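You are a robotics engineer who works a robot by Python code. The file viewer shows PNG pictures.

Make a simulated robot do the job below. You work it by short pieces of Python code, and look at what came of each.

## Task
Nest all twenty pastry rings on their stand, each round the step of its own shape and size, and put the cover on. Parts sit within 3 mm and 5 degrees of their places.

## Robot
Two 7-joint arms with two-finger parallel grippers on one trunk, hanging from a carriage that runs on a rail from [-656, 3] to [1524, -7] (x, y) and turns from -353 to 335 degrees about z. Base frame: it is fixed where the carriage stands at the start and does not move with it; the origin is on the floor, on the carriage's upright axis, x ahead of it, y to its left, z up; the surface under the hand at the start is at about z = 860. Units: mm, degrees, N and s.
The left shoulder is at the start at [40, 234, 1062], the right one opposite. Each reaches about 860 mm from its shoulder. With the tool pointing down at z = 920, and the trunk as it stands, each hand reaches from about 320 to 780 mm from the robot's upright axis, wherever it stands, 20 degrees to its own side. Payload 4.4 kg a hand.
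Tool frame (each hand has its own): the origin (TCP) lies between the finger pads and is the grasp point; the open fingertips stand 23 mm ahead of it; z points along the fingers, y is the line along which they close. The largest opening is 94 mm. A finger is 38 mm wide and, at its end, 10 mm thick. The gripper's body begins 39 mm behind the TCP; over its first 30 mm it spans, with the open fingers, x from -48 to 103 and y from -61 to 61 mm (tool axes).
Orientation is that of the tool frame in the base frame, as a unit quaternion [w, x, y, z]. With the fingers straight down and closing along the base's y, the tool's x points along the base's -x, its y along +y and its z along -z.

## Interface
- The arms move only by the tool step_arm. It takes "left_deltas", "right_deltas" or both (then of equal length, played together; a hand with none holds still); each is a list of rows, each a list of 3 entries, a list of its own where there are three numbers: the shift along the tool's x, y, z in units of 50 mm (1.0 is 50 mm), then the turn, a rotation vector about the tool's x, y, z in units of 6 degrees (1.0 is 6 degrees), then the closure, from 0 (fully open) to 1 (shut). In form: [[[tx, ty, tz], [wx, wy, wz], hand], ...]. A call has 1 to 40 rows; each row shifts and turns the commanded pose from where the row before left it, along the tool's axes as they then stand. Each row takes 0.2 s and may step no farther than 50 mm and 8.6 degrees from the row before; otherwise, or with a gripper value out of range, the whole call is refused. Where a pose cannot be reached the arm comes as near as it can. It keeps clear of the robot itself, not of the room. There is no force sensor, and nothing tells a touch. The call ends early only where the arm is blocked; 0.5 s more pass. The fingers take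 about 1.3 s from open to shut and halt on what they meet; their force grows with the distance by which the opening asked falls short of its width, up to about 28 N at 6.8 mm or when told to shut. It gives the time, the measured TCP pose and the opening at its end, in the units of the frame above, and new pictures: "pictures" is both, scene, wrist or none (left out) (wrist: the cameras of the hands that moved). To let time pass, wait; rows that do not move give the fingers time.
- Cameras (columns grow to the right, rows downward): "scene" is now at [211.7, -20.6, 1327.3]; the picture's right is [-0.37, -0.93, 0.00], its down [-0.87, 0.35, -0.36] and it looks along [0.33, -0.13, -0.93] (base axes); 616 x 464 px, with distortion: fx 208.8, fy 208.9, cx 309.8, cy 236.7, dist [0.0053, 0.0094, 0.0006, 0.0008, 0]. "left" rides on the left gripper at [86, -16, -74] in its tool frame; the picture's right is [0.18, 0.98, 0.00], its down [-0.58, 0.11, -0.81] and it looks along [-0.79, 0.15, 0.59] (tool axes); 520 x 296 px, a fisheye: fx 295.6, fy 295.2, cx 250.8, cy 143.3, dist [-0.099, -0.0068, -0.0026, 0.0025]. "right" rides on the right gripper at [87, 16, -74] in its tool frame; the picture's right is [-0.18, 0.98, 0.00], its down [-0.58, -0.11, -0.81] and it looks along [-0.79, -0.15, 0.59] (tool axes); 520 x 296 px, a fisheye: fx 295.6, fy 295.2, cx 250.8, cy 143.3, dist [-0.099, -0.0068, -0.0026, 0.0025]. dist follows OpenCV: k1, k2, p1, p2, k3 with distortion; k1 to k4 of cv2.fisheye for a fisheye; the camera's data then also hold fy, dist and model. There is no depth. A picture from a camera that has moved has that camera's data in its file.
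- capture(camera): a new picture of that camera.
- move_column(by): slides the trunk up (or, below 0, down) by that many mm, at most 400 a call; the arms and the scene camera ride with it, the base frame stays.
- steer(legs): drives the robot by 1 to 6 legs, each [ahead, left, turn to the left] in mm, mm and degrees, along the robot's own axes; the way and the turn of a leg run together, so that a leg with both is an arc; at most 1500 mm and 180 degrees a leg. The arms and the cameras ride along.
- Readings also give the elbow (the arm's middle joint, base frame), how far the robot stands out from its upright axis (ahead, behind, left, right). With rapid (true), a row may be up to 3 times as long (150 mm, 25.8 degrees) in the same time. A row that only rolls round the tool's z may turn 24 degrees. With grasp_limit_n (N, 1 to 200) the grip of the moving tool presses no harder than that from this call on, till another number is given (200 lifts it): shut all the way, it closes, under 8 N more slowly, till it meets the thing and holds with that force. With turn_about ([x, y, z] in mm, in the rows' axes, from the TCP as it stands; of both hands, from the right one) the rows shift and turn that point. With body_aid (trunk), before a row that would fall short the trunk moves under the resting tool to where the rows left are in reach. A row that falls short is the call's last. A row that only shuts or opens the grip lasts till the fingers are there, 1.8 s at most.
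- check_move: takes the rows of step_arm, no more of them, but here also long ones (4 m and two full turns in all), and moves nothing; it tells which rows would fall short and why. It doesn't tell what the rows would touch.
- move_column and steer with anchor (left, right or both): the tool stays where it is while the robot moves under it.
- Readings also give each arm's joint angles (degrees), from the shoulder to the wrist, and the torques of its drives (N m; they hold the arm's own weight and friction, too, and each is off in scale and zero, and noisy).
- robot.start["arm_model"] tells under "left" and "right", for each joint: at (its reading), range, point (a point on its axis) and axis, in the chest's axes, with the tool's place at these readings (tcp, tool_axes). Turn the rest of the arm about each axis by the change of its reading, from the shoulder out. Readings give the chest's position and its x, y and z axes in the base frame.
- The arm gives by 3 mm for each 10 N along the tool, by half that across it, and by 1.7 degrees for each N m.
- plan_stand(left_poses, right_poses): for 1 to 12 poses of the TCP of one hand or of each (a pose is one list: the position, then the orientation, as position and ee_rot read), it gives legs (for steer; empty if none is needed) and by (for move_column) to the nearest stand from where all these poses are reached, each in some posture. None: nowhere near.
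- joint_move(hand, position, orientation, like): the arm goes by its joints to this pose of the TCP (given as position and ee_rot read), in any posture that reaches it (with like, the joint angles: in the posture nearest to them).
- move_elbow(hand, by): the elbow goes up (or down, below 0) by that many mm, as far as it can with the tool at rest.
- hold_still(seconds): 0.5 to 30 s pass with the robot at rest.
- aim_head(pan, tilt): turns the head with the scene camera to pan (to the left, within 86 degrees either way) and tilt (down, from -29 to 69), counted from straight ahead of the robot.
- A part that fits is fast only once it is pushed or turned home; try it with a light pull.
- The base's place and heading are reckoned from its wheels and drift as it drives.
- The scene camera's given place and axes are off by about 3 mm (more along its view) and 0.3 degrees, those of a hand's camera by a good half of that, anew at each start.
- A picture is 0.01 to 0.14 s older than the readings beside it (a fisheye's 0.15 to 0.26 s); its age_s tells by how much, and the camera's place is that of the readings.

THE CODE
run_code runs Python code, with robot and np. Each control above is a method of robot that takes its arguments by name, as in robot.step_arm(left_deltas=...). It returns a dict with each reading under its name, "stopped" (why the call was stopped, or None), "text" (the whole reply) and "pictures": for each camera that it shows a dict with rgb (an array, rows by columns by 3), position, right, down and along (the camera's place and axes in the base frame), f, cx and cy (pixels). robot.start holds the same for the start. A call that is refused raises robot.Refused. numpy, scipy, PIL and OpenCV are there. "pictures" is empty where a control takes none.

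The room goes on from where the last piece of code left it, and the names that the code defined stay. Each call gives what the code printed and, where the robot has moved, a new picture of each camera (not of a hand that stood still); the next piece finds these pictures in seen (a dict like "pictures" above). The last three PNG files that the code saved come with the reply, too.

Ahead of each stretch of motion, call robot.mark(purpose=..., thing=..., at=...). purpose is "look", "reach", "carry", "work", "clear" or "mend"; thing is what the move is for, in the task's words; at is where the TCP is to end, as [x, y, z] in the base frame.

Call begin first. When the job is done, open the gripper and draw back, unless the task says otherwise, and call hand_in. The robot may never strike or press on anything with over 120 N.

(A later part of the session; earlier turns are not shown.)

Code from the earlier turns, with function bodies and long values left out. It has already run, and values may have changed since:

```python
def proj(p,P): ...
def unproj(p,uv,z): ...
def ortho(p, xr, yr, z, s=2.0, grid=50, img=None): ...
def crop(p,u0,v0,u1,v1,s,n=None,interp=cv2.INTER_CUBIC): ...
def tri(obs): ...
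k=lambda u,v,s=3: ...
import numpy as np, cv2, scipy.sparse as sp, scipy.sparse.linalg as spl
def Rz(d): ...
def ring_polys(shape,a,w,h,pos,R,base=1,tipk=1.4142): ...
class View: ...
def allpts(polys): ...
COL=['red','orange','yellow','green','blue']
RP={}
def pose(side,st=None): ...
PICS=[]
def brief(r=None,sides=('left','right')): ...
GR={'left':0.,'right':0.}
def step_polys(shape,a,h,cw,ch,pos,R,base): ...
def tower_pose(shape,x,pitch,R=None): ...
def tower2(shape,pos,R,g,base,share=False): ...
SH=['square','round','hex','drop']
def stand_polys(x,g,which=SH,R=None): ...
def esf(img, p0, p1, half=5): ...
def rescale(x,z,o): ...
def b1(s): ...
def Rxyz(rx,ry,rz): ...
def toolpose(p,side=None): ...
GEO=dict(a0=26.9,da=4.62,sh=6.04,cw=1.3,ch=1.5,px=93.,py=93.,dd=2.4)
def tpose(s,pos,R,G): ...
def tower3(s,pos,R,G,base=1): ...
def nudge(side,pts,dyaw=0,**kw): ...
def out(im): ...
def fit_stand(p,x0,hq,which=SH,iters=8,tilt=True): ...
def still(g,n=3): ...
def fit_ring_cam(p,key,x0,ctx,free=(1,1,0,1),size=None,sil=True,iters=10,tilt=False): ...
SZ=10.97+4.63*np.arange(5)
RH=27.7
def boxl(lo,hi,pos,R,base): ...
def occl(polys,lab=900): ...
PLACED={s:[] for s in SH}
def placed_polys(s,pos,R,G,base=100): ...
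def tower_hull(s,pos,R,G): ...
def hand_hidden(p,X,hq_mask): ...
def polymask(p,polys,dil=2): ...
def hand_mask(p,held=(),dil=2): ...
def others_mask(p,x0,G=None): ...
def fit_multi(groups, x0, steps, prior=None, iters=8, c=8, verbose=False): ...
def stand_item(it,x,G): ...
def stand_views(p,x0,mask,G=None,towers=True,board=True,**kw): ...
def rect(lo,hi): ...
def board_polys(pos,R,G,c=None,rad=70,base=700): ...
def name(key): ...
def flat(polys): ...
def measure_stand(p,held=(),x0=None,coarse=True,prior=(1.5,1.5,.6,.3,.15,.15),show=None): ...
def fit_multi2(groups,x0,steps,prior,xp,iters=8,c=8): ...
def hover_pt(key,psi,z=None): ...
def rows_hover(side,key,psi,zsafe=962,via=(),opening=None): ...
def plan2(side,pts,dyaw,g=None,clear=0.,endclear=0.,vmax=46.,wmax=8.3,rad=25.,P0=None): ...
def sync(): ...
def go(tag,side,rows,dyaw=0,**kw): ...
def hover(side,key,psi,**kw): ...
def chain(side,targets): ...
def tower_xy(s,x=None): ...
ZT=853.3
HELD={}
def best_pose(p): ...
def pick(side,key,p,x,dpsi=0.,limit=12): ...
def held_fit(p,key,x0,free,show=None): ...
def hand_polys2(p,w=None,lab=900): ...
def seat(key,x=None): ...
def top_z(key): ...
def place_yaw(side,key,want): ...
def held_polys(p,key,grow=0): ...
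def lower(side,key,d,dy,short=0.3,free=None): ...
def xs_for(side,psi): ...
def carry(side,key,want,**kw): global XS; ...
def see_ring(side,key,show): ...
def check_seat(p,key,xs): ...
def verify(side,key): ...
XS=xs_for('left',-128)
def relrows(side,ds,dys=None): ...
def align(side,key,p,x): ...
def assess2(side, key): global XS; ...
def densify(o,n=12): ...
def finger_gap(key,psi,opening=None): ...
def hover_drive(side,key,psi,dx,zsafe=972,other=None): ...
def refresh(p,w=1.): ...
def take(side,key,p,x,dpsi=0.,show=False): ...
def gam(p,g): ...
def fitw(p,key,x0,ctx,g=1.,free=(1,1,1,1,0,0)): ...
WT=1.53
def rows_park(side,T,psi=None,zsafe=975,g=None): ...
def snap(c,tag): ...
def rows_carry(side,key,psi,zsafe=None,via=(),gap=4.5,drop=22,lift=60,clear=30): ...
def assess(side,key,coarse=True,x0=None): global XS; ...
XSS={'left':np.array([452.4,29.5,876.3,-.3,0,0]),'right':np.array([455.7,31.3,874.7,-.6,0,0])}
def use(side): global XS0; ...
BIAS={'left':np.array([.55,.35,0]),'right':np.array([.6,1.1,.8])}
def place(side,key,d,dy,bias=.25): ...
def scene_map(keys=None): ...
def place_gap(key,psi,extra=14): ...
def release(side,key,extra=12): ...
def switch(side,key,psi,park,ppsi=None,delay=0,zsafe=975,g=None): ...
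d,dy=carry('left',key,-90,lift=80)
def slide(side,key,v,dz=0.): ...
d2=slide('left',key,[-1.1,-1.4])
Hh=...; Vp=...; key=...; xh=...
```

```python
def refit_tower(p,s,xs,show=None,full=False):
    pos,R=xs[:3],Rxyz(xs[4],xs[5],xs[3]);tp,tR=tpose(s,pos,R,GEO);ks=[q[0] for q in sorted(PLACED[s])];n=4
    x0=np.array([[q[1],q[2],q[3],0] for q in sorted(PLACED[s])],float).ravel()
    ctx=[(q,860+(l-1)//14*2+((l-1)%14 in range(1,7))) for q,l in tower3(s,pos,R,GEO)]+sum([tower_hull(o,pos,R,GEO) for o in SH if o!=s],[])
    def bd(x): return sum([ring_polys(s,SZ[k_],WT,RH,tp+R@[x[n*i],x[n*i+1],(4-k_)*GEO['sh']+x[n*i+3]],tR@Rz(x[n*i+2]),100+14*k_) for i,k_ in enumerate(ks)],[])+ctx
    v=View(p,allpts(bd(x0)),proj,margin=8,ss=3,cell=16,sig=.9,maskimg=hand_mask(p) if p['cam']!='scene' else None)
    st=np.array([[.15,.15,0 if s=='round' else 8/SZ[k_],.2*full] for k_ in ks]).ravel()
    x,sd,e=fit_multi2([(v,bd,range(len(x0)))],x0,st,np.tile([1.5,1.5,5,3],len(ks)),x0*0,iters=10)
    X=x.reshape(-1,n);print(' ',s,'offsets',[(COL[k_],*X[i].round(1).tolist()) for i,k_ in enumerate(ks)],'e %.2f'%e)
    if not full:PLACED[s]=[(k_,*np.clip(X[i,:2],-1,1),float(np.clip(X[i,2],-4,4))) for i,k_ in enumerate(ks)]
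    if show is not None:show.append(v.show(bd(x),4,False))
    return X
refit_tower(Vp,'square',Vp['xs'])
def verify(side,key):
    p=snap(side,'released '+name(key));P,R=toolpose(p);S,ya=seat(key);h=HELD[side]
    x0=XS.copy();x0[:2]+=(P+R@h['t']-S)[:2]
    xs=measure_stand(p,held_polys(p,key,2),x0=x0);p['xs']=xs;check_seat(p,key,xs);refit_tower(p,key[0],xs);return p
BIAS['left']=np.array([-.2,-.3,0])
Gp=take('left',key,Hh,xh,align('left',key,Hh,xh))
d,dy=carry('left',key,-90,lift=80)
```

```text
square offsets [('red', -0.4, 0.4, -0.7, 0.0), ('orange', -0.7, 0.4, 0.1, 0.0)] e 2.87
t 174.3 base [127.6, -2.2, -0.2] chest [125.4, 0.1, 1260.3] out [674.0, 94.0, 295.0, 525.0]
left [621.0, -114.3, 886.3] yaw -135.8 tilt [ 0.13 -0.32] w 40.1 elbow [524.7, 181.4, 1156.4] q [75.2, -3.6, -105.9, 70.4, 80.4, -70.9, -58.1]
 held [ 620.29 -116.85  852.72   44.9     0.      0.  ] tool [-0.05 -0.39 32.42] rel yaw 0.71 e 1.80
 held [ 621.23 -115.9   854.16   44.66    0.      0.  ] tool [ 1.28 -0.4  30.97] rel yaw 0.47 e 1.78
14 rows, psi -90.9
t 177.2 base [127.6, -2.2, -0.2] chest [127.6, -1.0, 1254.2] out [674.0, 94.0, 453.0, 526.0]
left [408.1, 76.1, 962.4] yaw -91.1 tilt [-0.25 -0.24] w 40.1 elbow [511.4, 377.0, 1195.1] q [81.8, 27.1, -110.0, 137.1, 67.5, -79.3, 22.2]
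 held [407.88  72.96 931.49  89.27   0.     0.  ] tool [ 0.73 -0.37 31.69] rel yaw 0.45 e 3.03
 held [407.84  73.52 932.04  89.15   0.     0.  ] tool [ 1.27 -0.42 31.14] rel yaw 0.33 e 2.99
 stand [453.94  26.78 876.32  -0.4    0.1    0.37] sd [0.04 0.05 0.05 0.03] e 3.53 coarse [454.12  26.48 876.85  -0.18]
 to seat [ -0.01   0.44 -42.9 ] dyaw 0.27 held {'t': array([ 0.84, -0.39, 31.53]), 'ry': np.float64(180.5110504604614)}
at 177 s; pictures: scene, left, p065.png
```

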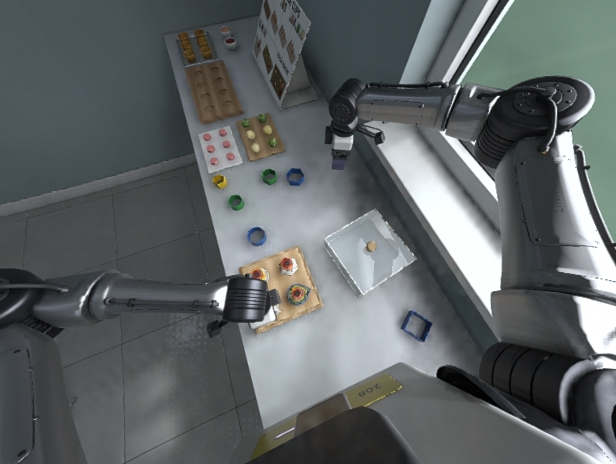

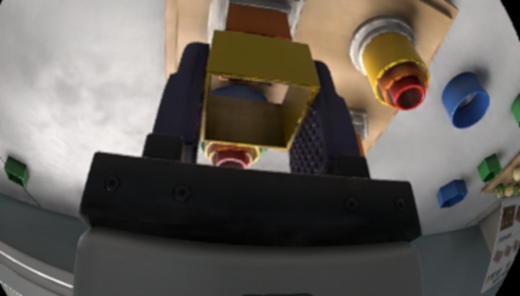

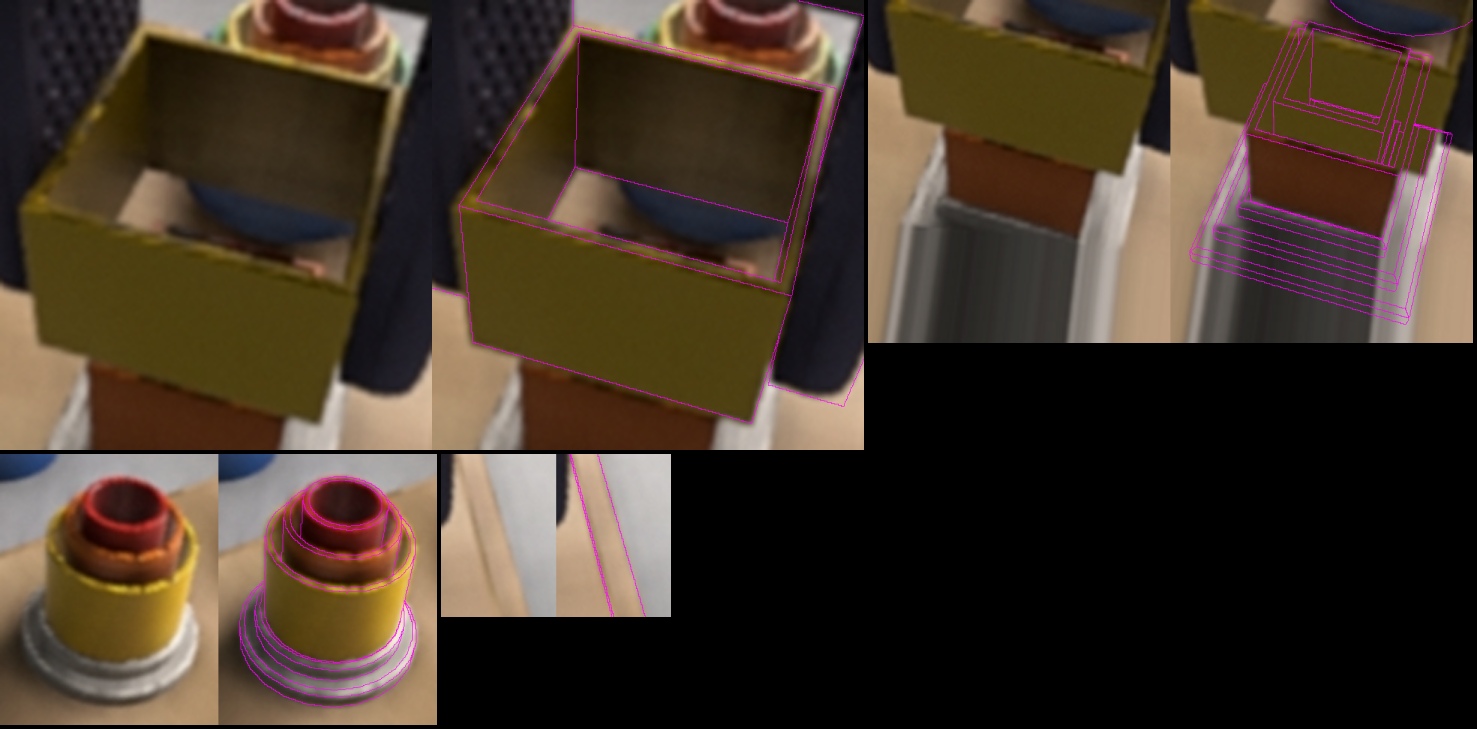

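```python
print(key,d,dy)
Vp=place('left',key,d,dy)
```

```text
('square', 2) [ -0.01   0.44 -42.9 ] 0.26617186954200633
 asked [ -0.21   0.39 -43.3 ] moved [ -0.5   0.6 -41.9] torque change [-0.34  0.38 -0.68  1.09  0.04  0.    0.11]
 stand [455.26  27.4  875.49  -0.48   0.22   0.54] sd [0.04 0.04 0.05 0.03] e 3.35 coarse [455.23  27.39 876.15  -0.42]
 seat check: off [0.32 0.69 0.  ] yaw 0.07 e 3.11 | free [ 0.28  0.8  -0.22] tilt [1.12 0.1 ] e 3.01 | seat in tool [-0.4   0.17 31.52] held [ 0.84 -0.39 31.53]
  square offsets [('red', -0.5, -0.1, -0.3, 0.0), ('orange', 0.0, 1.6, -0.7, 0.0), ('yellow', -0.0, 0.6, 0.0, 0.0)] e 2.75
 landing error [ 0.54 -1.26  0.01] tool [-1.25  0.56 -0.  ]
at 180 s; pictures: scene, left, p066.png
```

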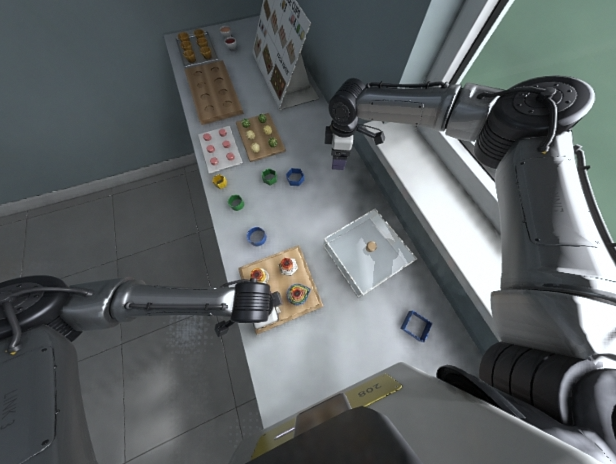

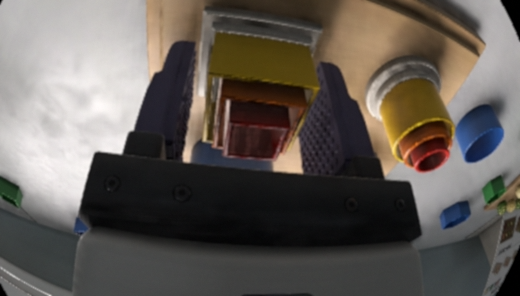

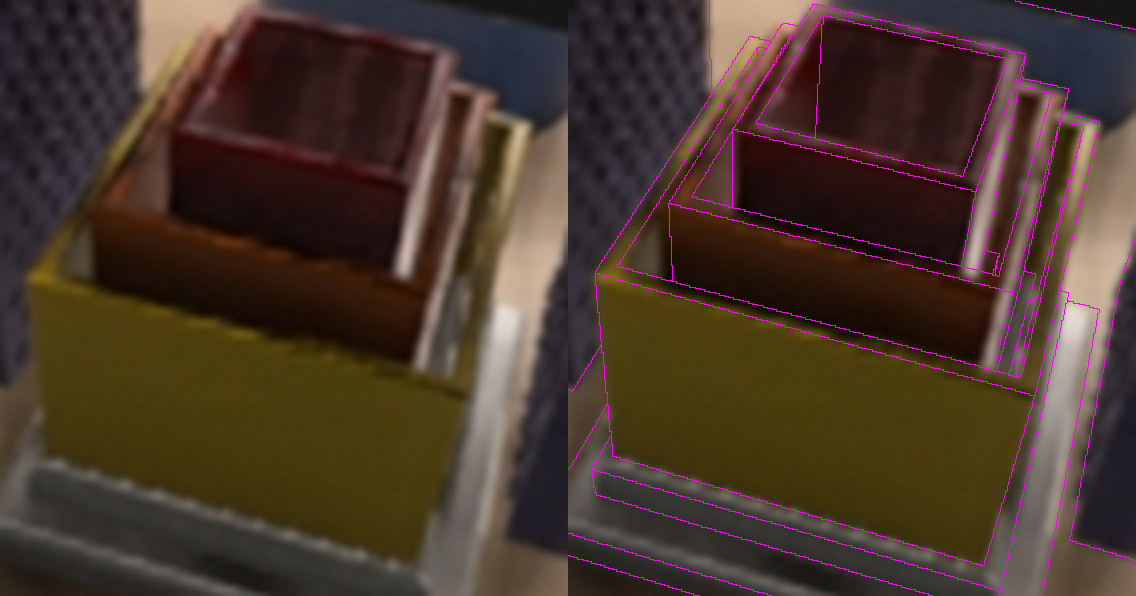

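```python
import inspect
print(PLACED)
print({k_:np.round(v,1).tolist() for k_,v in RP.items() if k_ not in PLACED})
brief()
for kk in [('round',3),('round',4)]:
    for psi in [-180,-165,-150,-135,-120,-105,-90,-75,-60,-45]:
        print(kk,psi,finger_gap(kk,psi),place_gap(kk,psi))
```

```text
{'square': [(0, np.float64(-0.5396657291435004), np.float64(-0.09645402583184985), -0.28846126208709827), (1, np.float64(0.04318736672323829), np.float64(1.0), -0.7291707524334631), (2, np.float64(-0.016819407823279797), np.float64(0.6317630050502904), 0.0444386427148688)], 'round': [(0, np.float64(-0.28975407849765134), np.float64(-0.4759153375991332), 0.0), (1, np.float64(0.15455319884875962), np.float64(-0.7), 0.0), (2, np.float64(-0.5147223956476523), np.float64(-0.2792144642312877), 0.0)], 'hex': [(0, np.float64(-0.11509463092198757), np.float64(0.4717887001725263), 0.16040407829970604), (1, np.float64(0.60707441558867), np.float64(0.7), -0.31798835516705637)], 'drop': [(0, np.float64(0.017686195648707326), np.float64(0.04864289072488859), 1.0838635614902046), (1, np.float64(-0.6101151960859283), np.float64(-0.07176256849018259), 1.8034793375767322), (2, np.float64(0.5809921643005964), np.float64(-0.49144491771030197), -1.9741838909524745), (3, np.float64(-0.34692851172854944), np.float64(-0.7), 0.23050595864225443), (4, np.float64(0.7), np.float64(0.5219838386219724), -0.07365593742332521)]}
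{('hex', 2): [899.0, 112.0, 855.5, 11.1], ('round', 3): [789.6, 78.8, 855.5, 0.0], ('hex', 3): [851.0, -66.0, 855.5, 12.1], ('hex', 4): [815.9, -154.5, 855.5, 33.3], ('round', 4): [637.6, 48.3, 855.5, 0.0], ('square', 0): [296.3, 71.9, 855.0, 4.9], ('square', 4): [206.8, -296.2, 857.0, 34.0], ('square', 3): [35.6, -221.9, 855.0, -24.6]}
t 179.7 base [127.6, -2.2, -0.2] chest [127.7, -1.0, 1254.2] out [674.0, 94.0, 453.0, 526.0]
left [407.6, 76.8, 920.4] yaw -90.8 tilt [-0.08 -0.08] w 52.5 elbow [502.4, 378.8, 1164.8] q [77.3, 27.0, -113.5, 133.8, 61.0, -77.6, 21.6]
right [743.9, -284.3, 1011.8] yaw 63.0 tilt [-0.02  0.26] w 70.9 elbow [472.7, -445.9, 1266.8] q [94.0, 38.7, -110.9, 77.2, 97.6, -72.9, -26.5]
('round', 3) -180 [(68.3, ('hex', 2)), (74.3, ('hex', 3))] [(19.9, 'hex'), (46.7, 'square')]
('round', 3) -165 [(74.3, ('hex', 2)), (75.3, ('hex', 3))] [(16.6, 'hex'), (37.3, 'square')]
('round', 3) -150 [(69.4, ('hex', 2)), (76.9, ('hex', 3))] [(16.7, 'hex'), (26.4, 'square')]
('round', 3) -135 [(58.5, ('hex', 2)), (73.9, ('hex', 3))] [(19.9, 'square'), (20.5, 'hex')]
('round', 3) -120 [(46.3, ('hex', 2)), (76.1, ('round', 4))] [(16.6, 'square'), (30.6, 'hex')]
('round', 3) -105 [(39.0, ('hex', 2)), (70.7, ('round', 4))] [(16.7, 'square'), (40.8, 'hex')]
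('round', 3) -90 [(39.0, ('hex', 2)), (71.4, ('round', 4))] [(19.9, 'square'), (46.7, 'hex')]
('round', 3) -75 [(41.4, ('hex', 2)), (73.3, ('round', 4))] [(16.6, 'square'), (40.3, 'hex')]
('round', 3) -60 [(38.3, ('hex', 2)), (70.3, ('round', 4))] [(16.7, 'square'), (29.9, 'hex')]
('round', 3) -45 [(39.9, ('hex', 2)), (72.7, ('round', 4))] [(20.1, 'hex'), (20.2, 'square')]
('round', 4) -180 [(60.7, 'stand'), (108.1, ('round', 3))] [(15.3, 'hex'), (46.7, 'square')]
('round', 4) -165 [(46.7, 'stand'), (110.8, ('round', 3))] [(12.1, 'hex'), (37.3, 'square')]
('round', 4) -150 [(35.0, 'stand'), (102.9, ('round', 3))] [(12.7, 'hex'), (24.9, 'square')]
('round', 4) -135 [(26.3, 'stand'), (89.0, ('round', 3))] [(16.6, 'square'), (18.3, 'hex')]
('round', 4) -120 [(21.2, 'stand'), (77.9, ('round', 3))] [(12.6, 'square'), (30.6, 'hex')]
('round', 4) -105 [(20.2, 'stand'), (71.4, ('round', 3))] [(12.3, 'square'), (40.8, 'hex')]
('round', 4) -90 [(23.2, 'stand'), (71.5, ('round', 3))] [(15.2, 'square'), (46.7, 'hex')]
('round', 4) -75 [(20.2, 'stand'), (73.3, ('round', 3))] [(12.4, 'square'), (40.3, 'hex')]
('round', 4) -60 [(21.3, 'stand'), (70.6, ('round', 3))] [(12.8, 'square'), (29.9, 'hex')]
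('round', 4) -45 [(26.3, 'stand'), (73.8, ('round', 3))] [(16.9, 'square'), (17.7, 'hex')]
at 180 s; pictures: none, as the robot has not moved
```

```python
for psi,ps2 in [(-91,-91),(-120,-120),(-150,-150),(-135,-120)]:
    print(psi,ps2)
    print(chain('left',[([408,76,975],-91),([789.6,78.8,945],psi),([789.6,78.8,886],psi),([789.6,78.8,966],psi),([501,74,965],ps2),([501,74,913],ps2)]))
```

```text
-91 -91
every row is in reach
-120 -120
every row is in reach
-150 -150
every row is in reach
-135 -120
every row is in reach
at 180 s; pictures: scene
```

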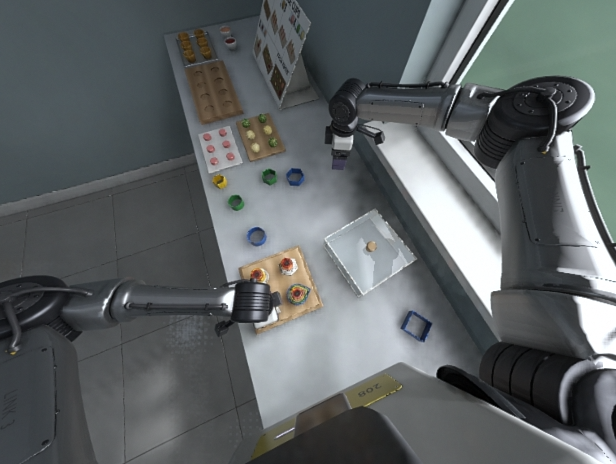

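```python
key=('round',3)
Hh,xh=hover('left',key,-91,zsafe=975)
```

```text
16 rows
t 183.0 base [127.6, -2.2, -0.2] chest [126.6, -0.6, 1259.0] out [718.0, 94.0, 352.0, 525.0]
left [790.9, 92.7, 928.8] yaw -90.8 tilt [-0.08 -0.24] w 76.3 elbow [535.9, 274.0, 1183.9] q [79.4, 10.7, -100.9, 50.3, 90.3, -73.4, -50.2]
 ring [789.85  75.92 853.3    0.  ] was [789.6   78.78 855.5    0.  ] e 2.19 | z free [789.85  75.68 852.94   0.  ]
at 183 s; pictures: scene, left, p067.png
```

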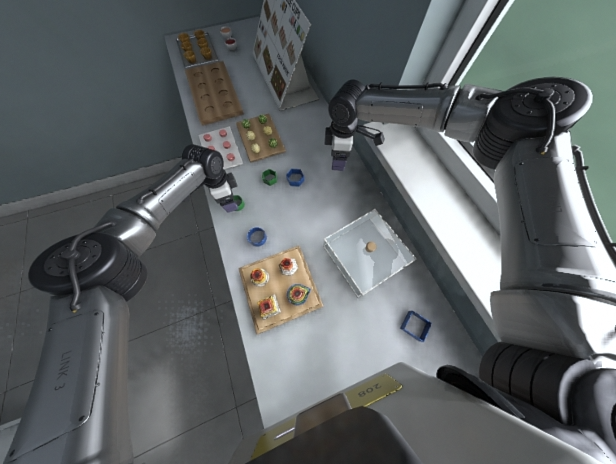

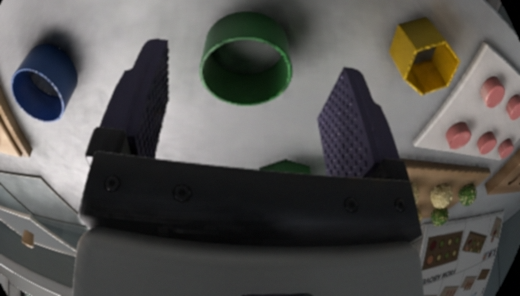

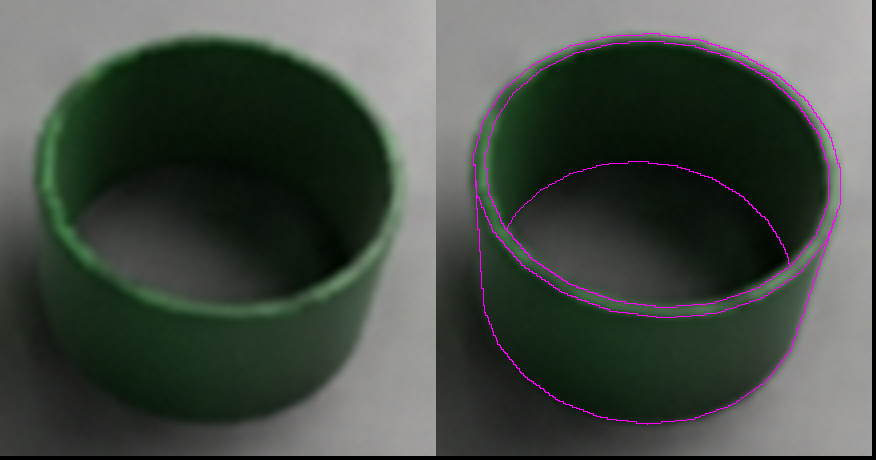

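```python
Gp=take('left',key,Hh,xh,align('left',key,Hh,xh))
d,dy=carry('left',key,-91,lift=80)
```

```text
t 185.9 base [127.6, -2.2, -0.2] chest [126.7, -0.7, 1259.0] out [716.0, 94.0, 322.0, 526.0]
left [788.1, 75.5, 885.8] yaw -91.0 tilt [-0.16 -0.32] w 50.3 elbow [527.2, 243.5, 1156.2] q [75.0, 6.2, -100.4, 43.0, 88.6, -70.9, -52.6]
 held [788.6   75.19 853.07   0.     0.     0.  ] tool [ 0.44 -0.63 32.27] rel yaw 90.96 e 1.47
 held [788.5   76.08 853.73   0.     0.     0.  ] tool [ 1.32 -0.75 31.61] rel yaw 90.96 e 1.45
14 rows, psi -91.0
t 188.8 base [127.6, -2.2, -0.2] chest [126.7, -0.7, 1259.4] out [674.0, 94.0, 460.0, 526.0]
left [501.6, 73.1, 965.2] yaw -91.0 tilt [-0.33 -0.32] w 50.3 elbow [508.1, 387.7, 1219.9] q [85.4, 28.6, -108.7, 122.5, 75.1, -74.5, 5.7]
 held [501.16  71.32 933.93 -90.99   0.     0.  ] tool [ 0.96 -0.55 31.94] rel yaw 0.00 e 3.35
 held [501.13  71.92 934.56 -90.99   0.     0.  ] tool [ 1.55 -0.59 31.3 ] rel yaw 0.00 e 3.24
 stand [453.1   25.75 876.04  -0.53   0.1    0.04] sd [0.03 0.06 0.05 0.03] e 4.20 coarse [453.26  25.94 876.48  -0.36]
 to seat [ -1.14   0.28 -52.01] dyaw 0.00 held {'t': array([ 1.11, -0.62, 31.75]), 'ry': 0.0}
at 189 s; pictures: scene, left, p068.png
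```

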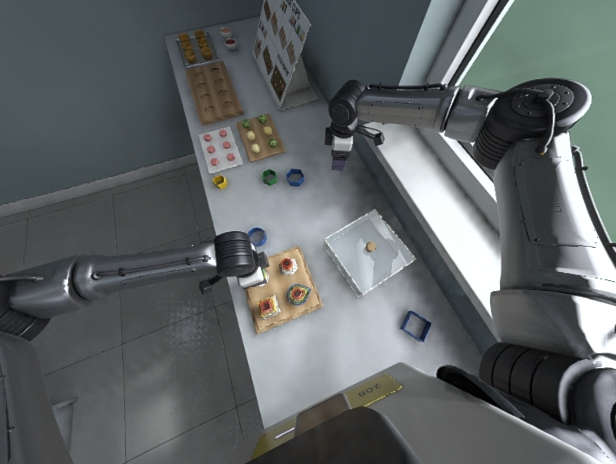

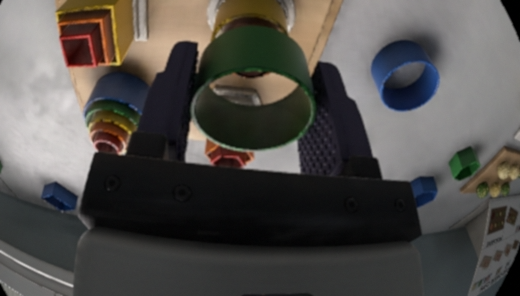

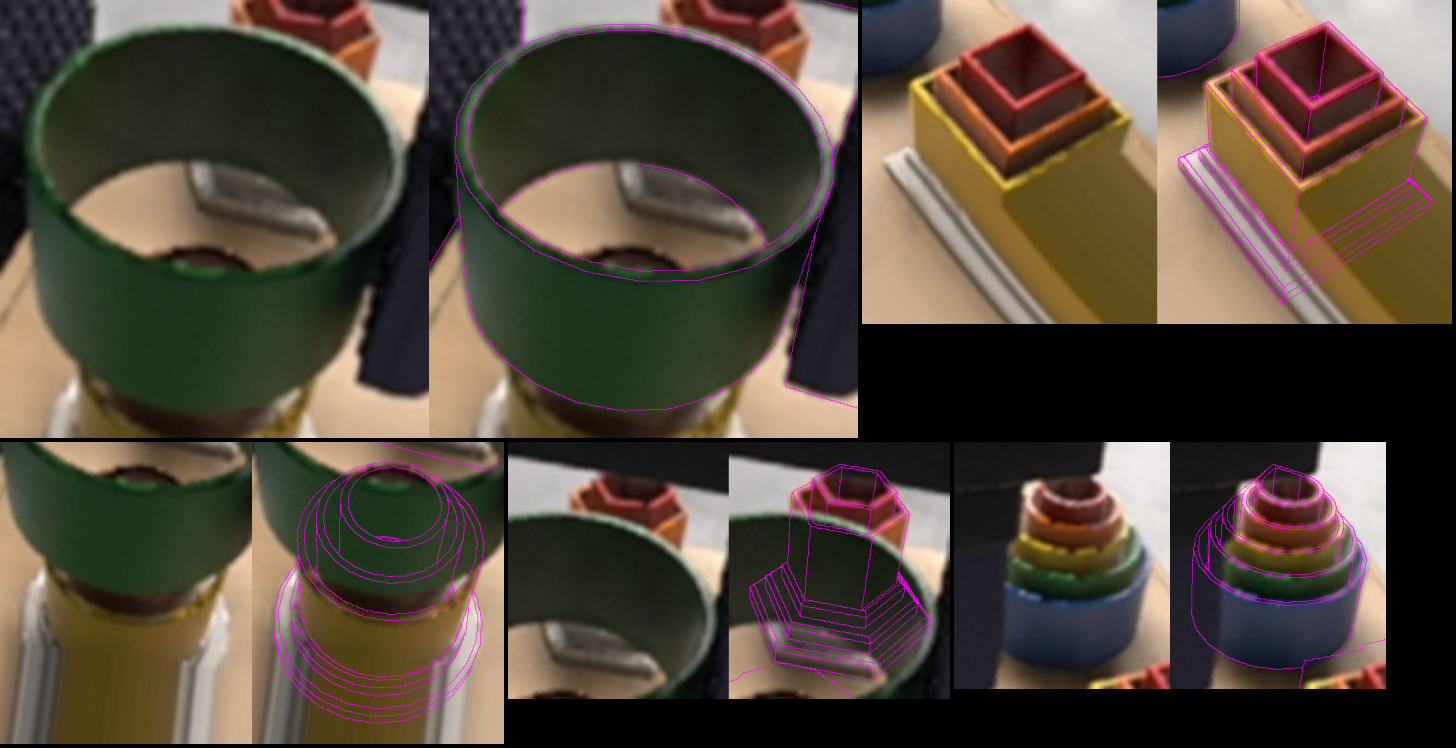

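```python
Vp=place('left',key,d,dy)
```

```text
asked [ -1.34   0.23 -52.41] moved [ -1.6   0.3 -51. ] torque change [-0.32  0.84 -0.55  1.14 -0.02 -0.1   0.12]
 stand [455.11  27.56 875.73  -0.25   0.31   0.1 ] sd [0.03 0.04 0.04 0.03] e 3.74 coarse [455.08  27.3  876.09  -0.16]
 seat check: off [-0.33  0.66  0.  ] yaw 0.00 e 2.68 | free [-0.35  1.34  0.83] tilt [0.51 0.14] e 2.55 | seat in tool [ 0.83 -0.28 31.54] held [ 1.11 -0.62 31.75]
  round offsets [('red', -0.2, -0.1, 0.0, 0.0), ('orange', 0.3, -0.5, 0.0, 0.0), ('yellow', -0.4, 0.2, 0.0, 0.0), ('green', -0.4, 0.8, 0.0, 0.0)] e 2.95
 landing error [ 0.34 -0.28  0.21] tool [-0.28  0.34 -0.21]
at 191 s; pictures: scene, left, p069.png
```

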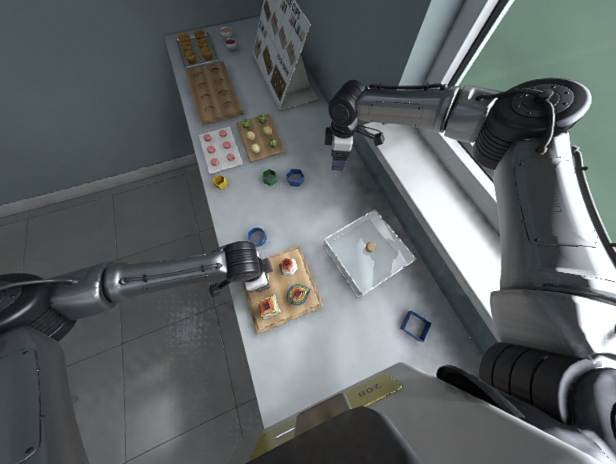

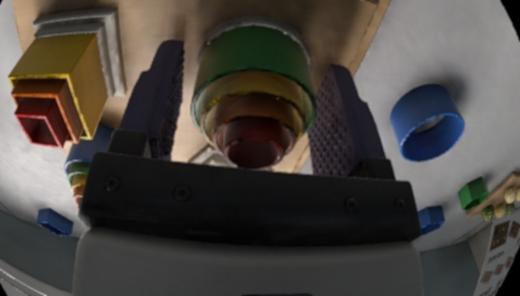

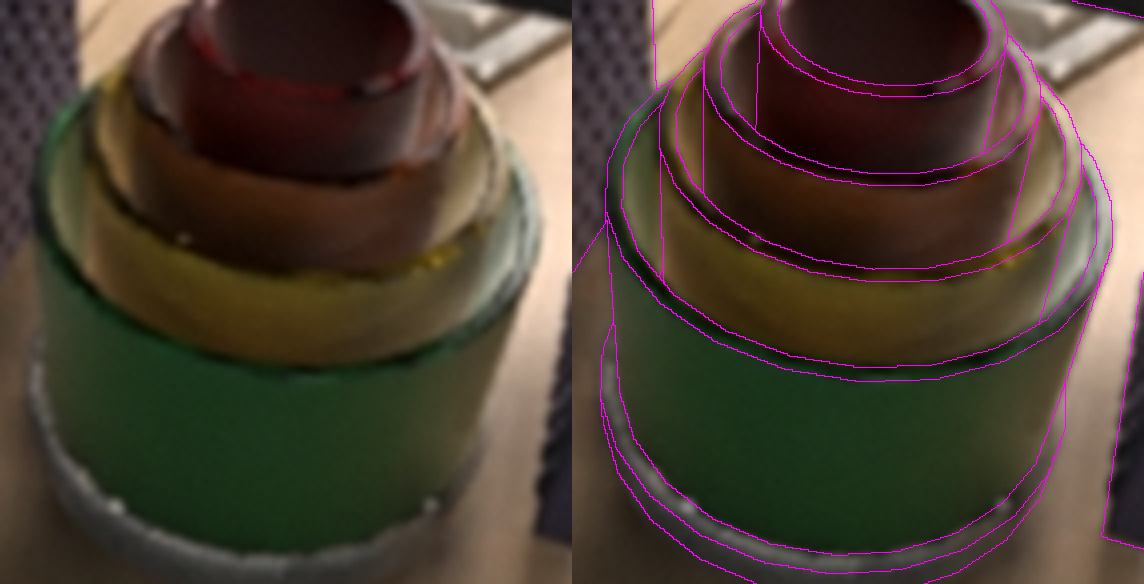

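```python
key=('round',4)
Hh,xh=hover('left',key,-91,zsafe=968)
```

```text
11 rows
t 193.6 base [127.6, -2.2, -0.2] chest [126.4, 0.3, 1255.6] out [674.0, 94.0, 425.0, 526.0]
left [637.0, 64.8, 929.6] yaw -91.0 tilt [-0.33 -0.32] w 85.5 elbow [520.3, 352.5, 1200.1] q [82.3, 22.7, -106.2, 93.4, 81.6, -71.2, -17.9]
 ring [636.91  43.9  853.3    0.  ] was [637.58  48.26 855.5    0.  ] e 2.39 | z free [636.91  43.84 853.22   0.  ]
at 194 s; pictures: scene, left, p070.png
```

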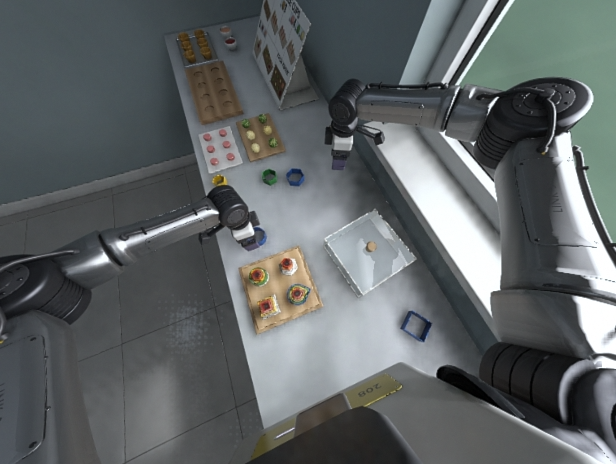

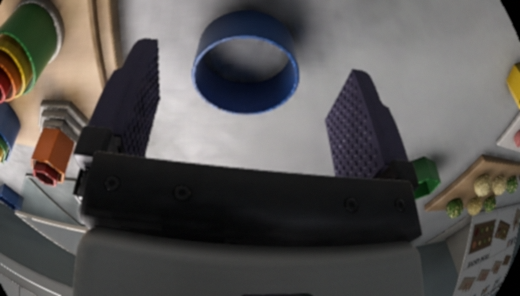

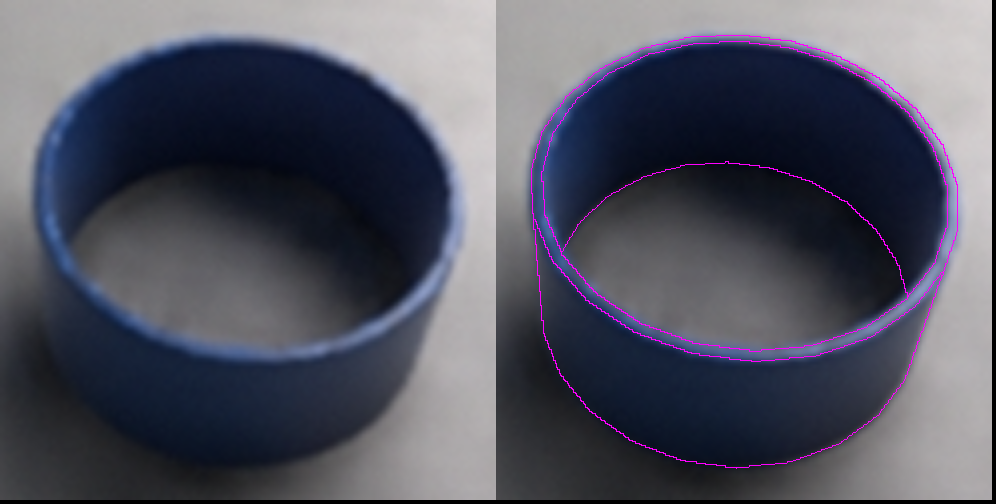

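```python
Gp=take('left',key,Hh,xh,align('left',key,Hh,xh))
d,dy=carry('left',key,-91,lift=85)
```

```text
t 196.6 base [127.6, -2.2, -0.2] chest [126.6, -0.5, 1257.6] out [674.0, 94.0, 402.0, 526.0]
left [636.1, 46.3, 886.8] yaw -91.0 tilt [-0.16 -0.32] w 59.6 elbow [523.0, 329.2, 1175.1] q [78.5, 18.8, -108.2, 88.2, 79.2, -67.9, -17.6]
 held [637.31  44.62 852.86   0.     0.     0.  ] tool [-2.22  0.53 33.08] rel yaw 90.99 e 1.81
 held [637.24  45.6  853.58   0.     0.     0.  ] tool [-1.25  0.44 32.36] rel yaw 90.99 e 1.79
11 rows, psi -91.0
t 198.9 base [127.6, -2.2, -0.2] chest [126.6, -1.4, 1252.3] out [674.0, 94.0, 463.0, 526.0]
left [498.5, 74.4, 963.0] yaw -91.0 tilt [-0.33 -0.32] w 59.3 elbow [505.2, 392.3, 1213.8] q [85.7, 29.1, -108.5, 123.4, 75.3, -74.8, 6.0]
 held [499.01  72.18 929.36 -91.     0.     0.  ] tool [-1.52 -0.25 32.72] rel yaw 0.00 e 3.35
 held [498.73  73.4  931.07 -91.     0.     0.  ] tool [-0.32 -0.55 31.01] rel yaw 0.00 e 2.99
 stand [453.65  27.04 874.67  -0.38   0.28   0.34] sd [0.04 0.07 0.06 0.03] e 3.77 coarse [453.86  26.89 875.4   -0.31]
 to seat [  1.17   0.71 -55.26] dyaw 0.00 held {'t': array([-1.24, -0.04, 32.2 ]), 'ry': 0.0}
at 199 s; pictures: scene, left, p071.png
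```

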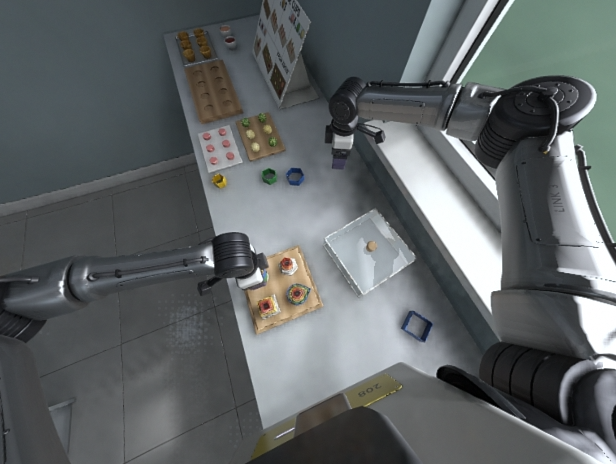

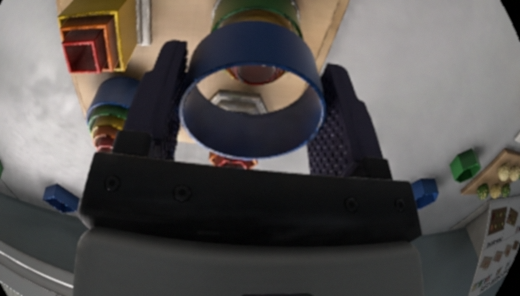

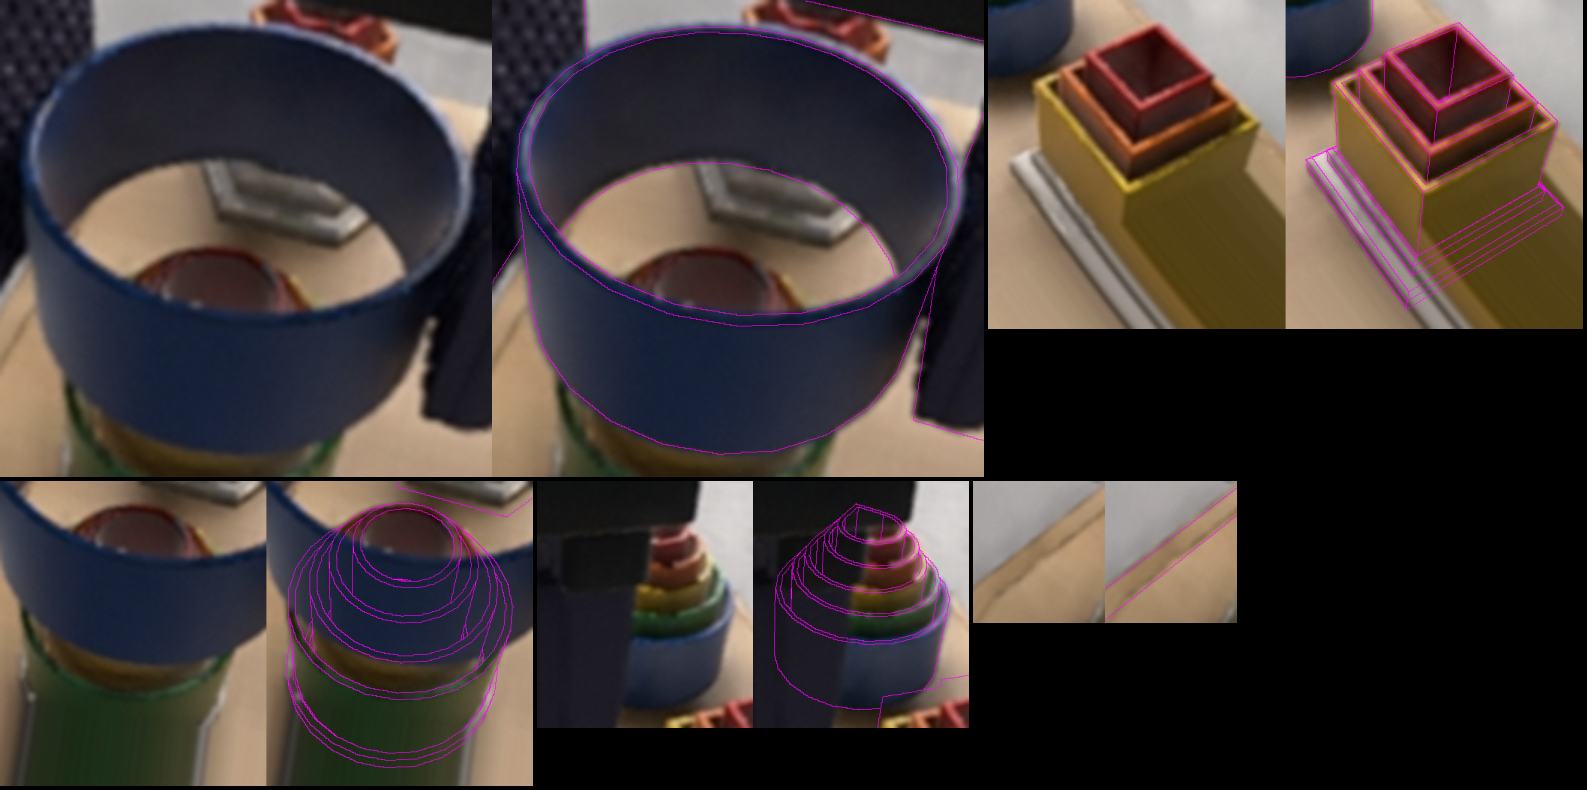

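```python
Vp=place('left',key,d,dy)
```

```text
asked [  0.97   0.66 -55.66] moved [  2.7   0.3 -55.3] torque change [-1.83  0.86 -1.17  0.81 -0.11  0.15  0.09]
 stand [454.35  28.12 876.04  -0.34   0.33   0.16] sd [0.03 0.04 0.04 0.03] e 3.27 coarse [454.35  28.28 876.35  -0.35]
 seat check: off [ 0.33 -0.12  0.  ] yaw 0.00 e 2.01 | free [0.16 0.28 0.5 ] tilt [0.13 0.39] e 1.94 | seat in tool [-0.29 -0.83 31.76] held [-1.24 -0.04 32.2 ]
  round offsets [('red', 0.3, 0.3, 0.0, 0.0), ('orange', 0.3, -0.3, 0.0, 0.0), ('yellow', -0.5, 0.3, 0.0, 0.0), ('green', -0.3, 0.8, 0.0, 0.0), ('blue', 0.3, 0.1, 0.0, 0.0)] e 2.33
 landing error [-0.77  0.97  0.43] tool [ 0.95 -0.79 -0.44]
at 202 s; pictures: scene, left, p072.png
```

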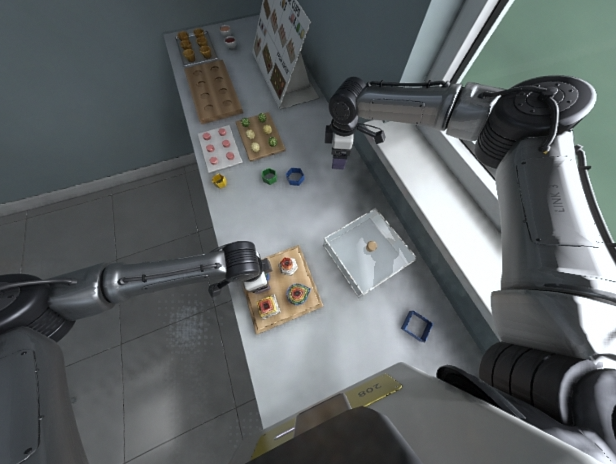

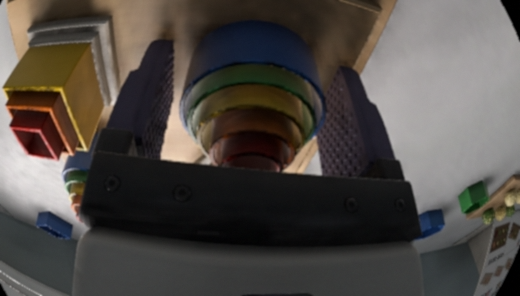

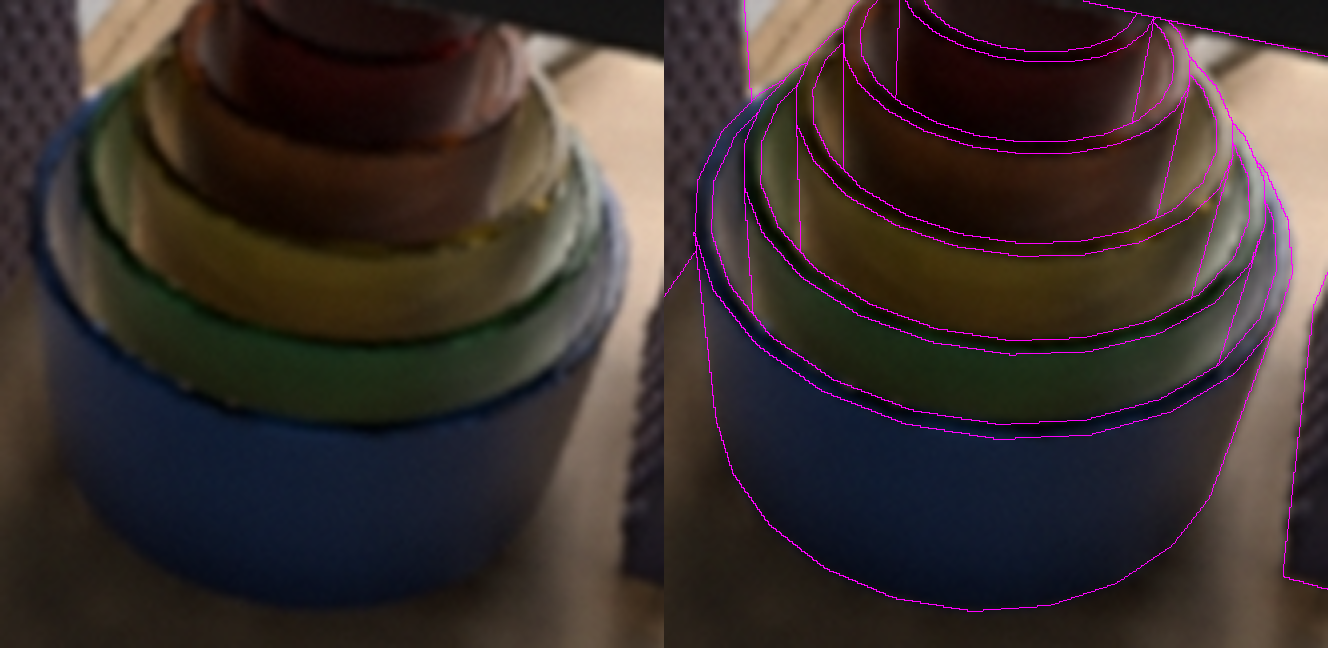

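```python
for kk,yw in [(('hex',2),11.1),(('hex',3),12.1),(('hex',4),33.3)]:
    for n in range(-4,4):
        psi=yw+30+60*n
        print(kk,round(psi),finger_gap(kk,psi))
    for psi in [-180,-120,-60,0,60,120]:
        print('  place',psi,place_gap(kk,psi))
dx=112
def sh(p): return [p[0]-dx,p[1],p[2]]
print(chain('left',[(sh([612,75,975]),-91),(sh([899,125,930]),-79),(sh([899,112,886]),-79),(sh([899,112,966]),-79),(sh([500,-17,965]),-60),(sh([500,-17,919]),-60),(sh([500,-17,975]),-60),
   (sh([851,-50,930]),-78),(sh([851,-66,886]),-78),(sh([851,-66,966]),-78),(sh([500,-17,965]),-60),(sh([500,-17,913]),-60),(sh([500,-17,975]),-60)]))
print(chain('left',[(sh([612,75,975]),-91),(sh([816,-140,930]),-57),(sh([816,-155,886]),-57),(sh([816,-155,966]),-57),(sh([500,-17,965]),-60),(sh([500,-17,907]),-60)]))
```

```text
('hex', 2) -199 [(2.8, 'tray'), (111.0, 'board')]
('hex', 2) -139 [(0.0, 'tray'), (106.0, 'board')]
('hex', 2) -79 [(0.0, 'tray'), (122.6, ('hex', 3))]
('hex', 2) -19 [(2.8, 'tray'), (111.0, 'board')]
('hex', 2) 41 [(0.0, 'tray'), (106.0, 'board')]
('hex', 2) 101 [(0.0, 'tray'), (122.6, ('hex', 3))]
('hex', 2) 161 [(2.8, 'tray'), (111.0, 'board')]
('hex', 2) 221 [(0.0, 'tray'), (106.0, 'board')]
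  place -180 [(22.0, 'round'), (44.4, 'drop')]
  place -120 [(18.2, 'drop'), (32.5, 'round')]
  place -60 [(18.6, 'drop'), (31.9, 'round')]
  place 0 [(22.0, 'round'), (44.4, 'drop')]
  place 60 [(18.2, 'drop'), (32.5, 'round')]
  place 120 [(18.6, 'drop'), (31.9, 'round')]
('hex', 3) -198 [(9.6, ('hex', 4)), (61.9, 'tray')]
('hex', 3) -138 [(34.7, ('hex', 4)), (65.2, 'board')]
('hex', 3) -78 [(30.2, ('hex', 4)), (59.3, 'board')]
('hex', 3) -18 [(9.6, ('hex', 4)), (61.9, 'tray')]
('hex', 3) 42 [(34.7, ('hex', 4)), (65.2, 'board')]
('hex', 3) 102 [(30.2, ('hex', 4)), (59.3, 'board')]
('hex', 3) 162 [(9.6, ('hex', 4)), (61.9, 'tray')]
('hex', 3) 222 [(34.7, ('hex', 4)), (65.2, 'board')]
  place -180 [(17.4, 'round'), (44.4, 'drop')]
  place -120 [(14.2, 'drop'), (32.1, 'round')]
  place -60 [(15.0, 'drop'), (31.5, 'round')]
  place 0 [(17.4, 'round'), (44.4, 'drop')]
  place 60 [(14.2, 'drop'), (32.1, 'round')]
  place 120 [(15.0, 'drop'), (31.5, 'round')]
('hex', 4) -177 [(10.7, ('hex', 3)), (129.1, 'board')]
('hex', 4) -117 [(49.2, ('hex', 3)), (90.1, 'board')]
('hex', 4) -57 [(14.3, ('hex', 3)), (91.5, 'board')]
('hex', 4) 3 [(10.7, ('hex', 3)), (129.1, 'board')]
('hex', 4) 63 [(49.2, ('hex', 3)), (90.1, 'board')]
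('hex', 4) 123 [(14.3, ('hex', 3)), (91.5, 'board')]
('hex', 4) 183 [(10.7, ('hex', 3)), (129.1, 'board')]
('hex', 4) 243 [(49.2, ('hex', 3)), (90.1, 'board')]
  place -180 [(12.7, 'round'), (44.4, 'drop')]
  place -120 [(10.7, 'drop'), (32.1, 'round')]
  place -60 [(11.8, 'drop'), (31.5, 'round')]
  place 0 [(12.7, 'round'), (44.4, 'drop')]
  place 60 [(10.7, 'drop'), (32.1, 'round')]
  place 120 [(11.8, 'drop'), (31.5, 'round')]
every row is in reach
every row is in reach
at 202 s; pictures: scene
```

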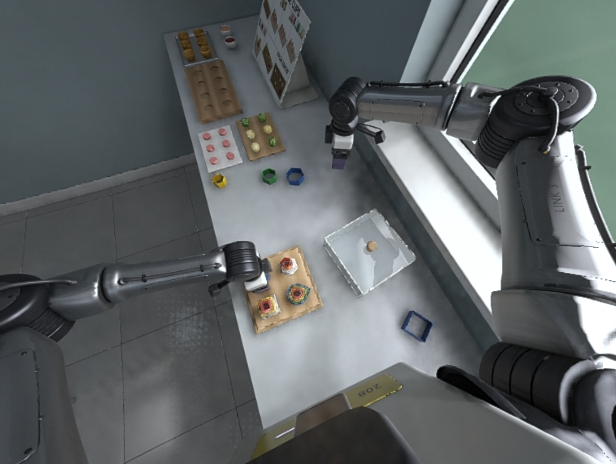

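```python
print(type(PICS), len(PICS))
try:
    ks=list(PICS.keys()); print(ks[-16:])
except Exception as e:
    print([x[0] for x in PICS[-16:]])
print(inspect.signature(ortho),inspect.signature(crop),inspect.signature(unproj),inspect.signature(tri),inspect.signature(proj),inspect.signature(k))
```

```text
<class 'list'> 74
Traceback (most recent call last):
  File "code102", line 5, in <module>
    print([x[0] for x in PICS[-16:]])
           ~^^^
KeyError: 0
at 202 s; pictures: none, as the robot has not moved
```

```python
for i in range(len(PICS)-12,len(PICS)):
    p=PICS[i]; print(i,{k_:(v if isinstance(v,(str,float,int)) else '') for k_,v in p.items() if k_ in('tag','cam','side','t')},np.round(p['position'],0))
print(PICS[-1].keys())
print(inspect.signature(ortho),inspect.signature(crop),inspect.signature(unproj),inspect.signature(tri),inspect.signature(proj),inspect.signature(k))
```

```text
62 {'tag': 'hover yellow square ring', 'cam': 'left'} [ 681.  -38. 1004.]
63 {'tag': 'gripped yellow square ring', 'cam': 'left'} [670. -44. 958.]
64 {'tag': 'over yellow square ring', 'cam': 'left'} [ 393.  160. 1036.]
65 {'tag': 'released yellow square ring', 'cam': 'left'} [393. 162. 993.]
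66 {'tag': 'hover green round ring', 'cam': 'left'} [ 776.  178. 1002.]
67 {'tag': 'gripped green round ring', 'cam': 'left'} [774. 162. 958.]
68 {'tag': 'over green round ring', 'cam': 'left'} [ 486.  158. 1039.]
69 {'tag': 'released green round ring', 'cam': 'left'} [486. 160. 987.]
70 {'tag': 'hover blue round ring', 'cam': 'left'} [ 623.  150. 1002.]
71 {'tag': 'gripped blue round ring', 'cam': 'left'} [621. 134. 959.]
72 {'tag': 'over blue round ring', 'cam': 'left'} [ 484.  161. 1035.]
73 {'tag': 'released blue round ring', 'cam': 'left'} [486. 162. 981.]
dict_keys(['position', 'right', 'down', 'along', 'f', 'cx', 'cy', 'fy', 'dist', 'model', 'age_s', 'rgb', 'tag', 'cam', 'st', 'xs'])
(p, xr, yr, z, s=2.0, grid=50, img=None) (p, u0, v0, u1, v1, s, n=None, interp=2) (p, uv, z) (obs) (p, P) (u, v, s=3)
at 202 s; pictures: none, as the robot has not moved
```

```python
ims=[ortho(PICS[i],(820,1060),(0,200),ZT+2,s=3.0,grid=20) for i in (66,67)]
print([np.array(i_).shape for i_ in ims])
out(np.hstack([np.array(i_) for i_ in ims]))
from PIL import Image
out(np.hstack([cv2.resize(PICS[i]['rgb'][0:200,360:520],None,fx=5,fy=5,interpolation=cv2.INTER_CUBIC) for i in (66,67)]))
```

```text
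[(720, 600, 3), (720, 600, 3)]
at 202 s; pictures: p073.png, p074.png
```

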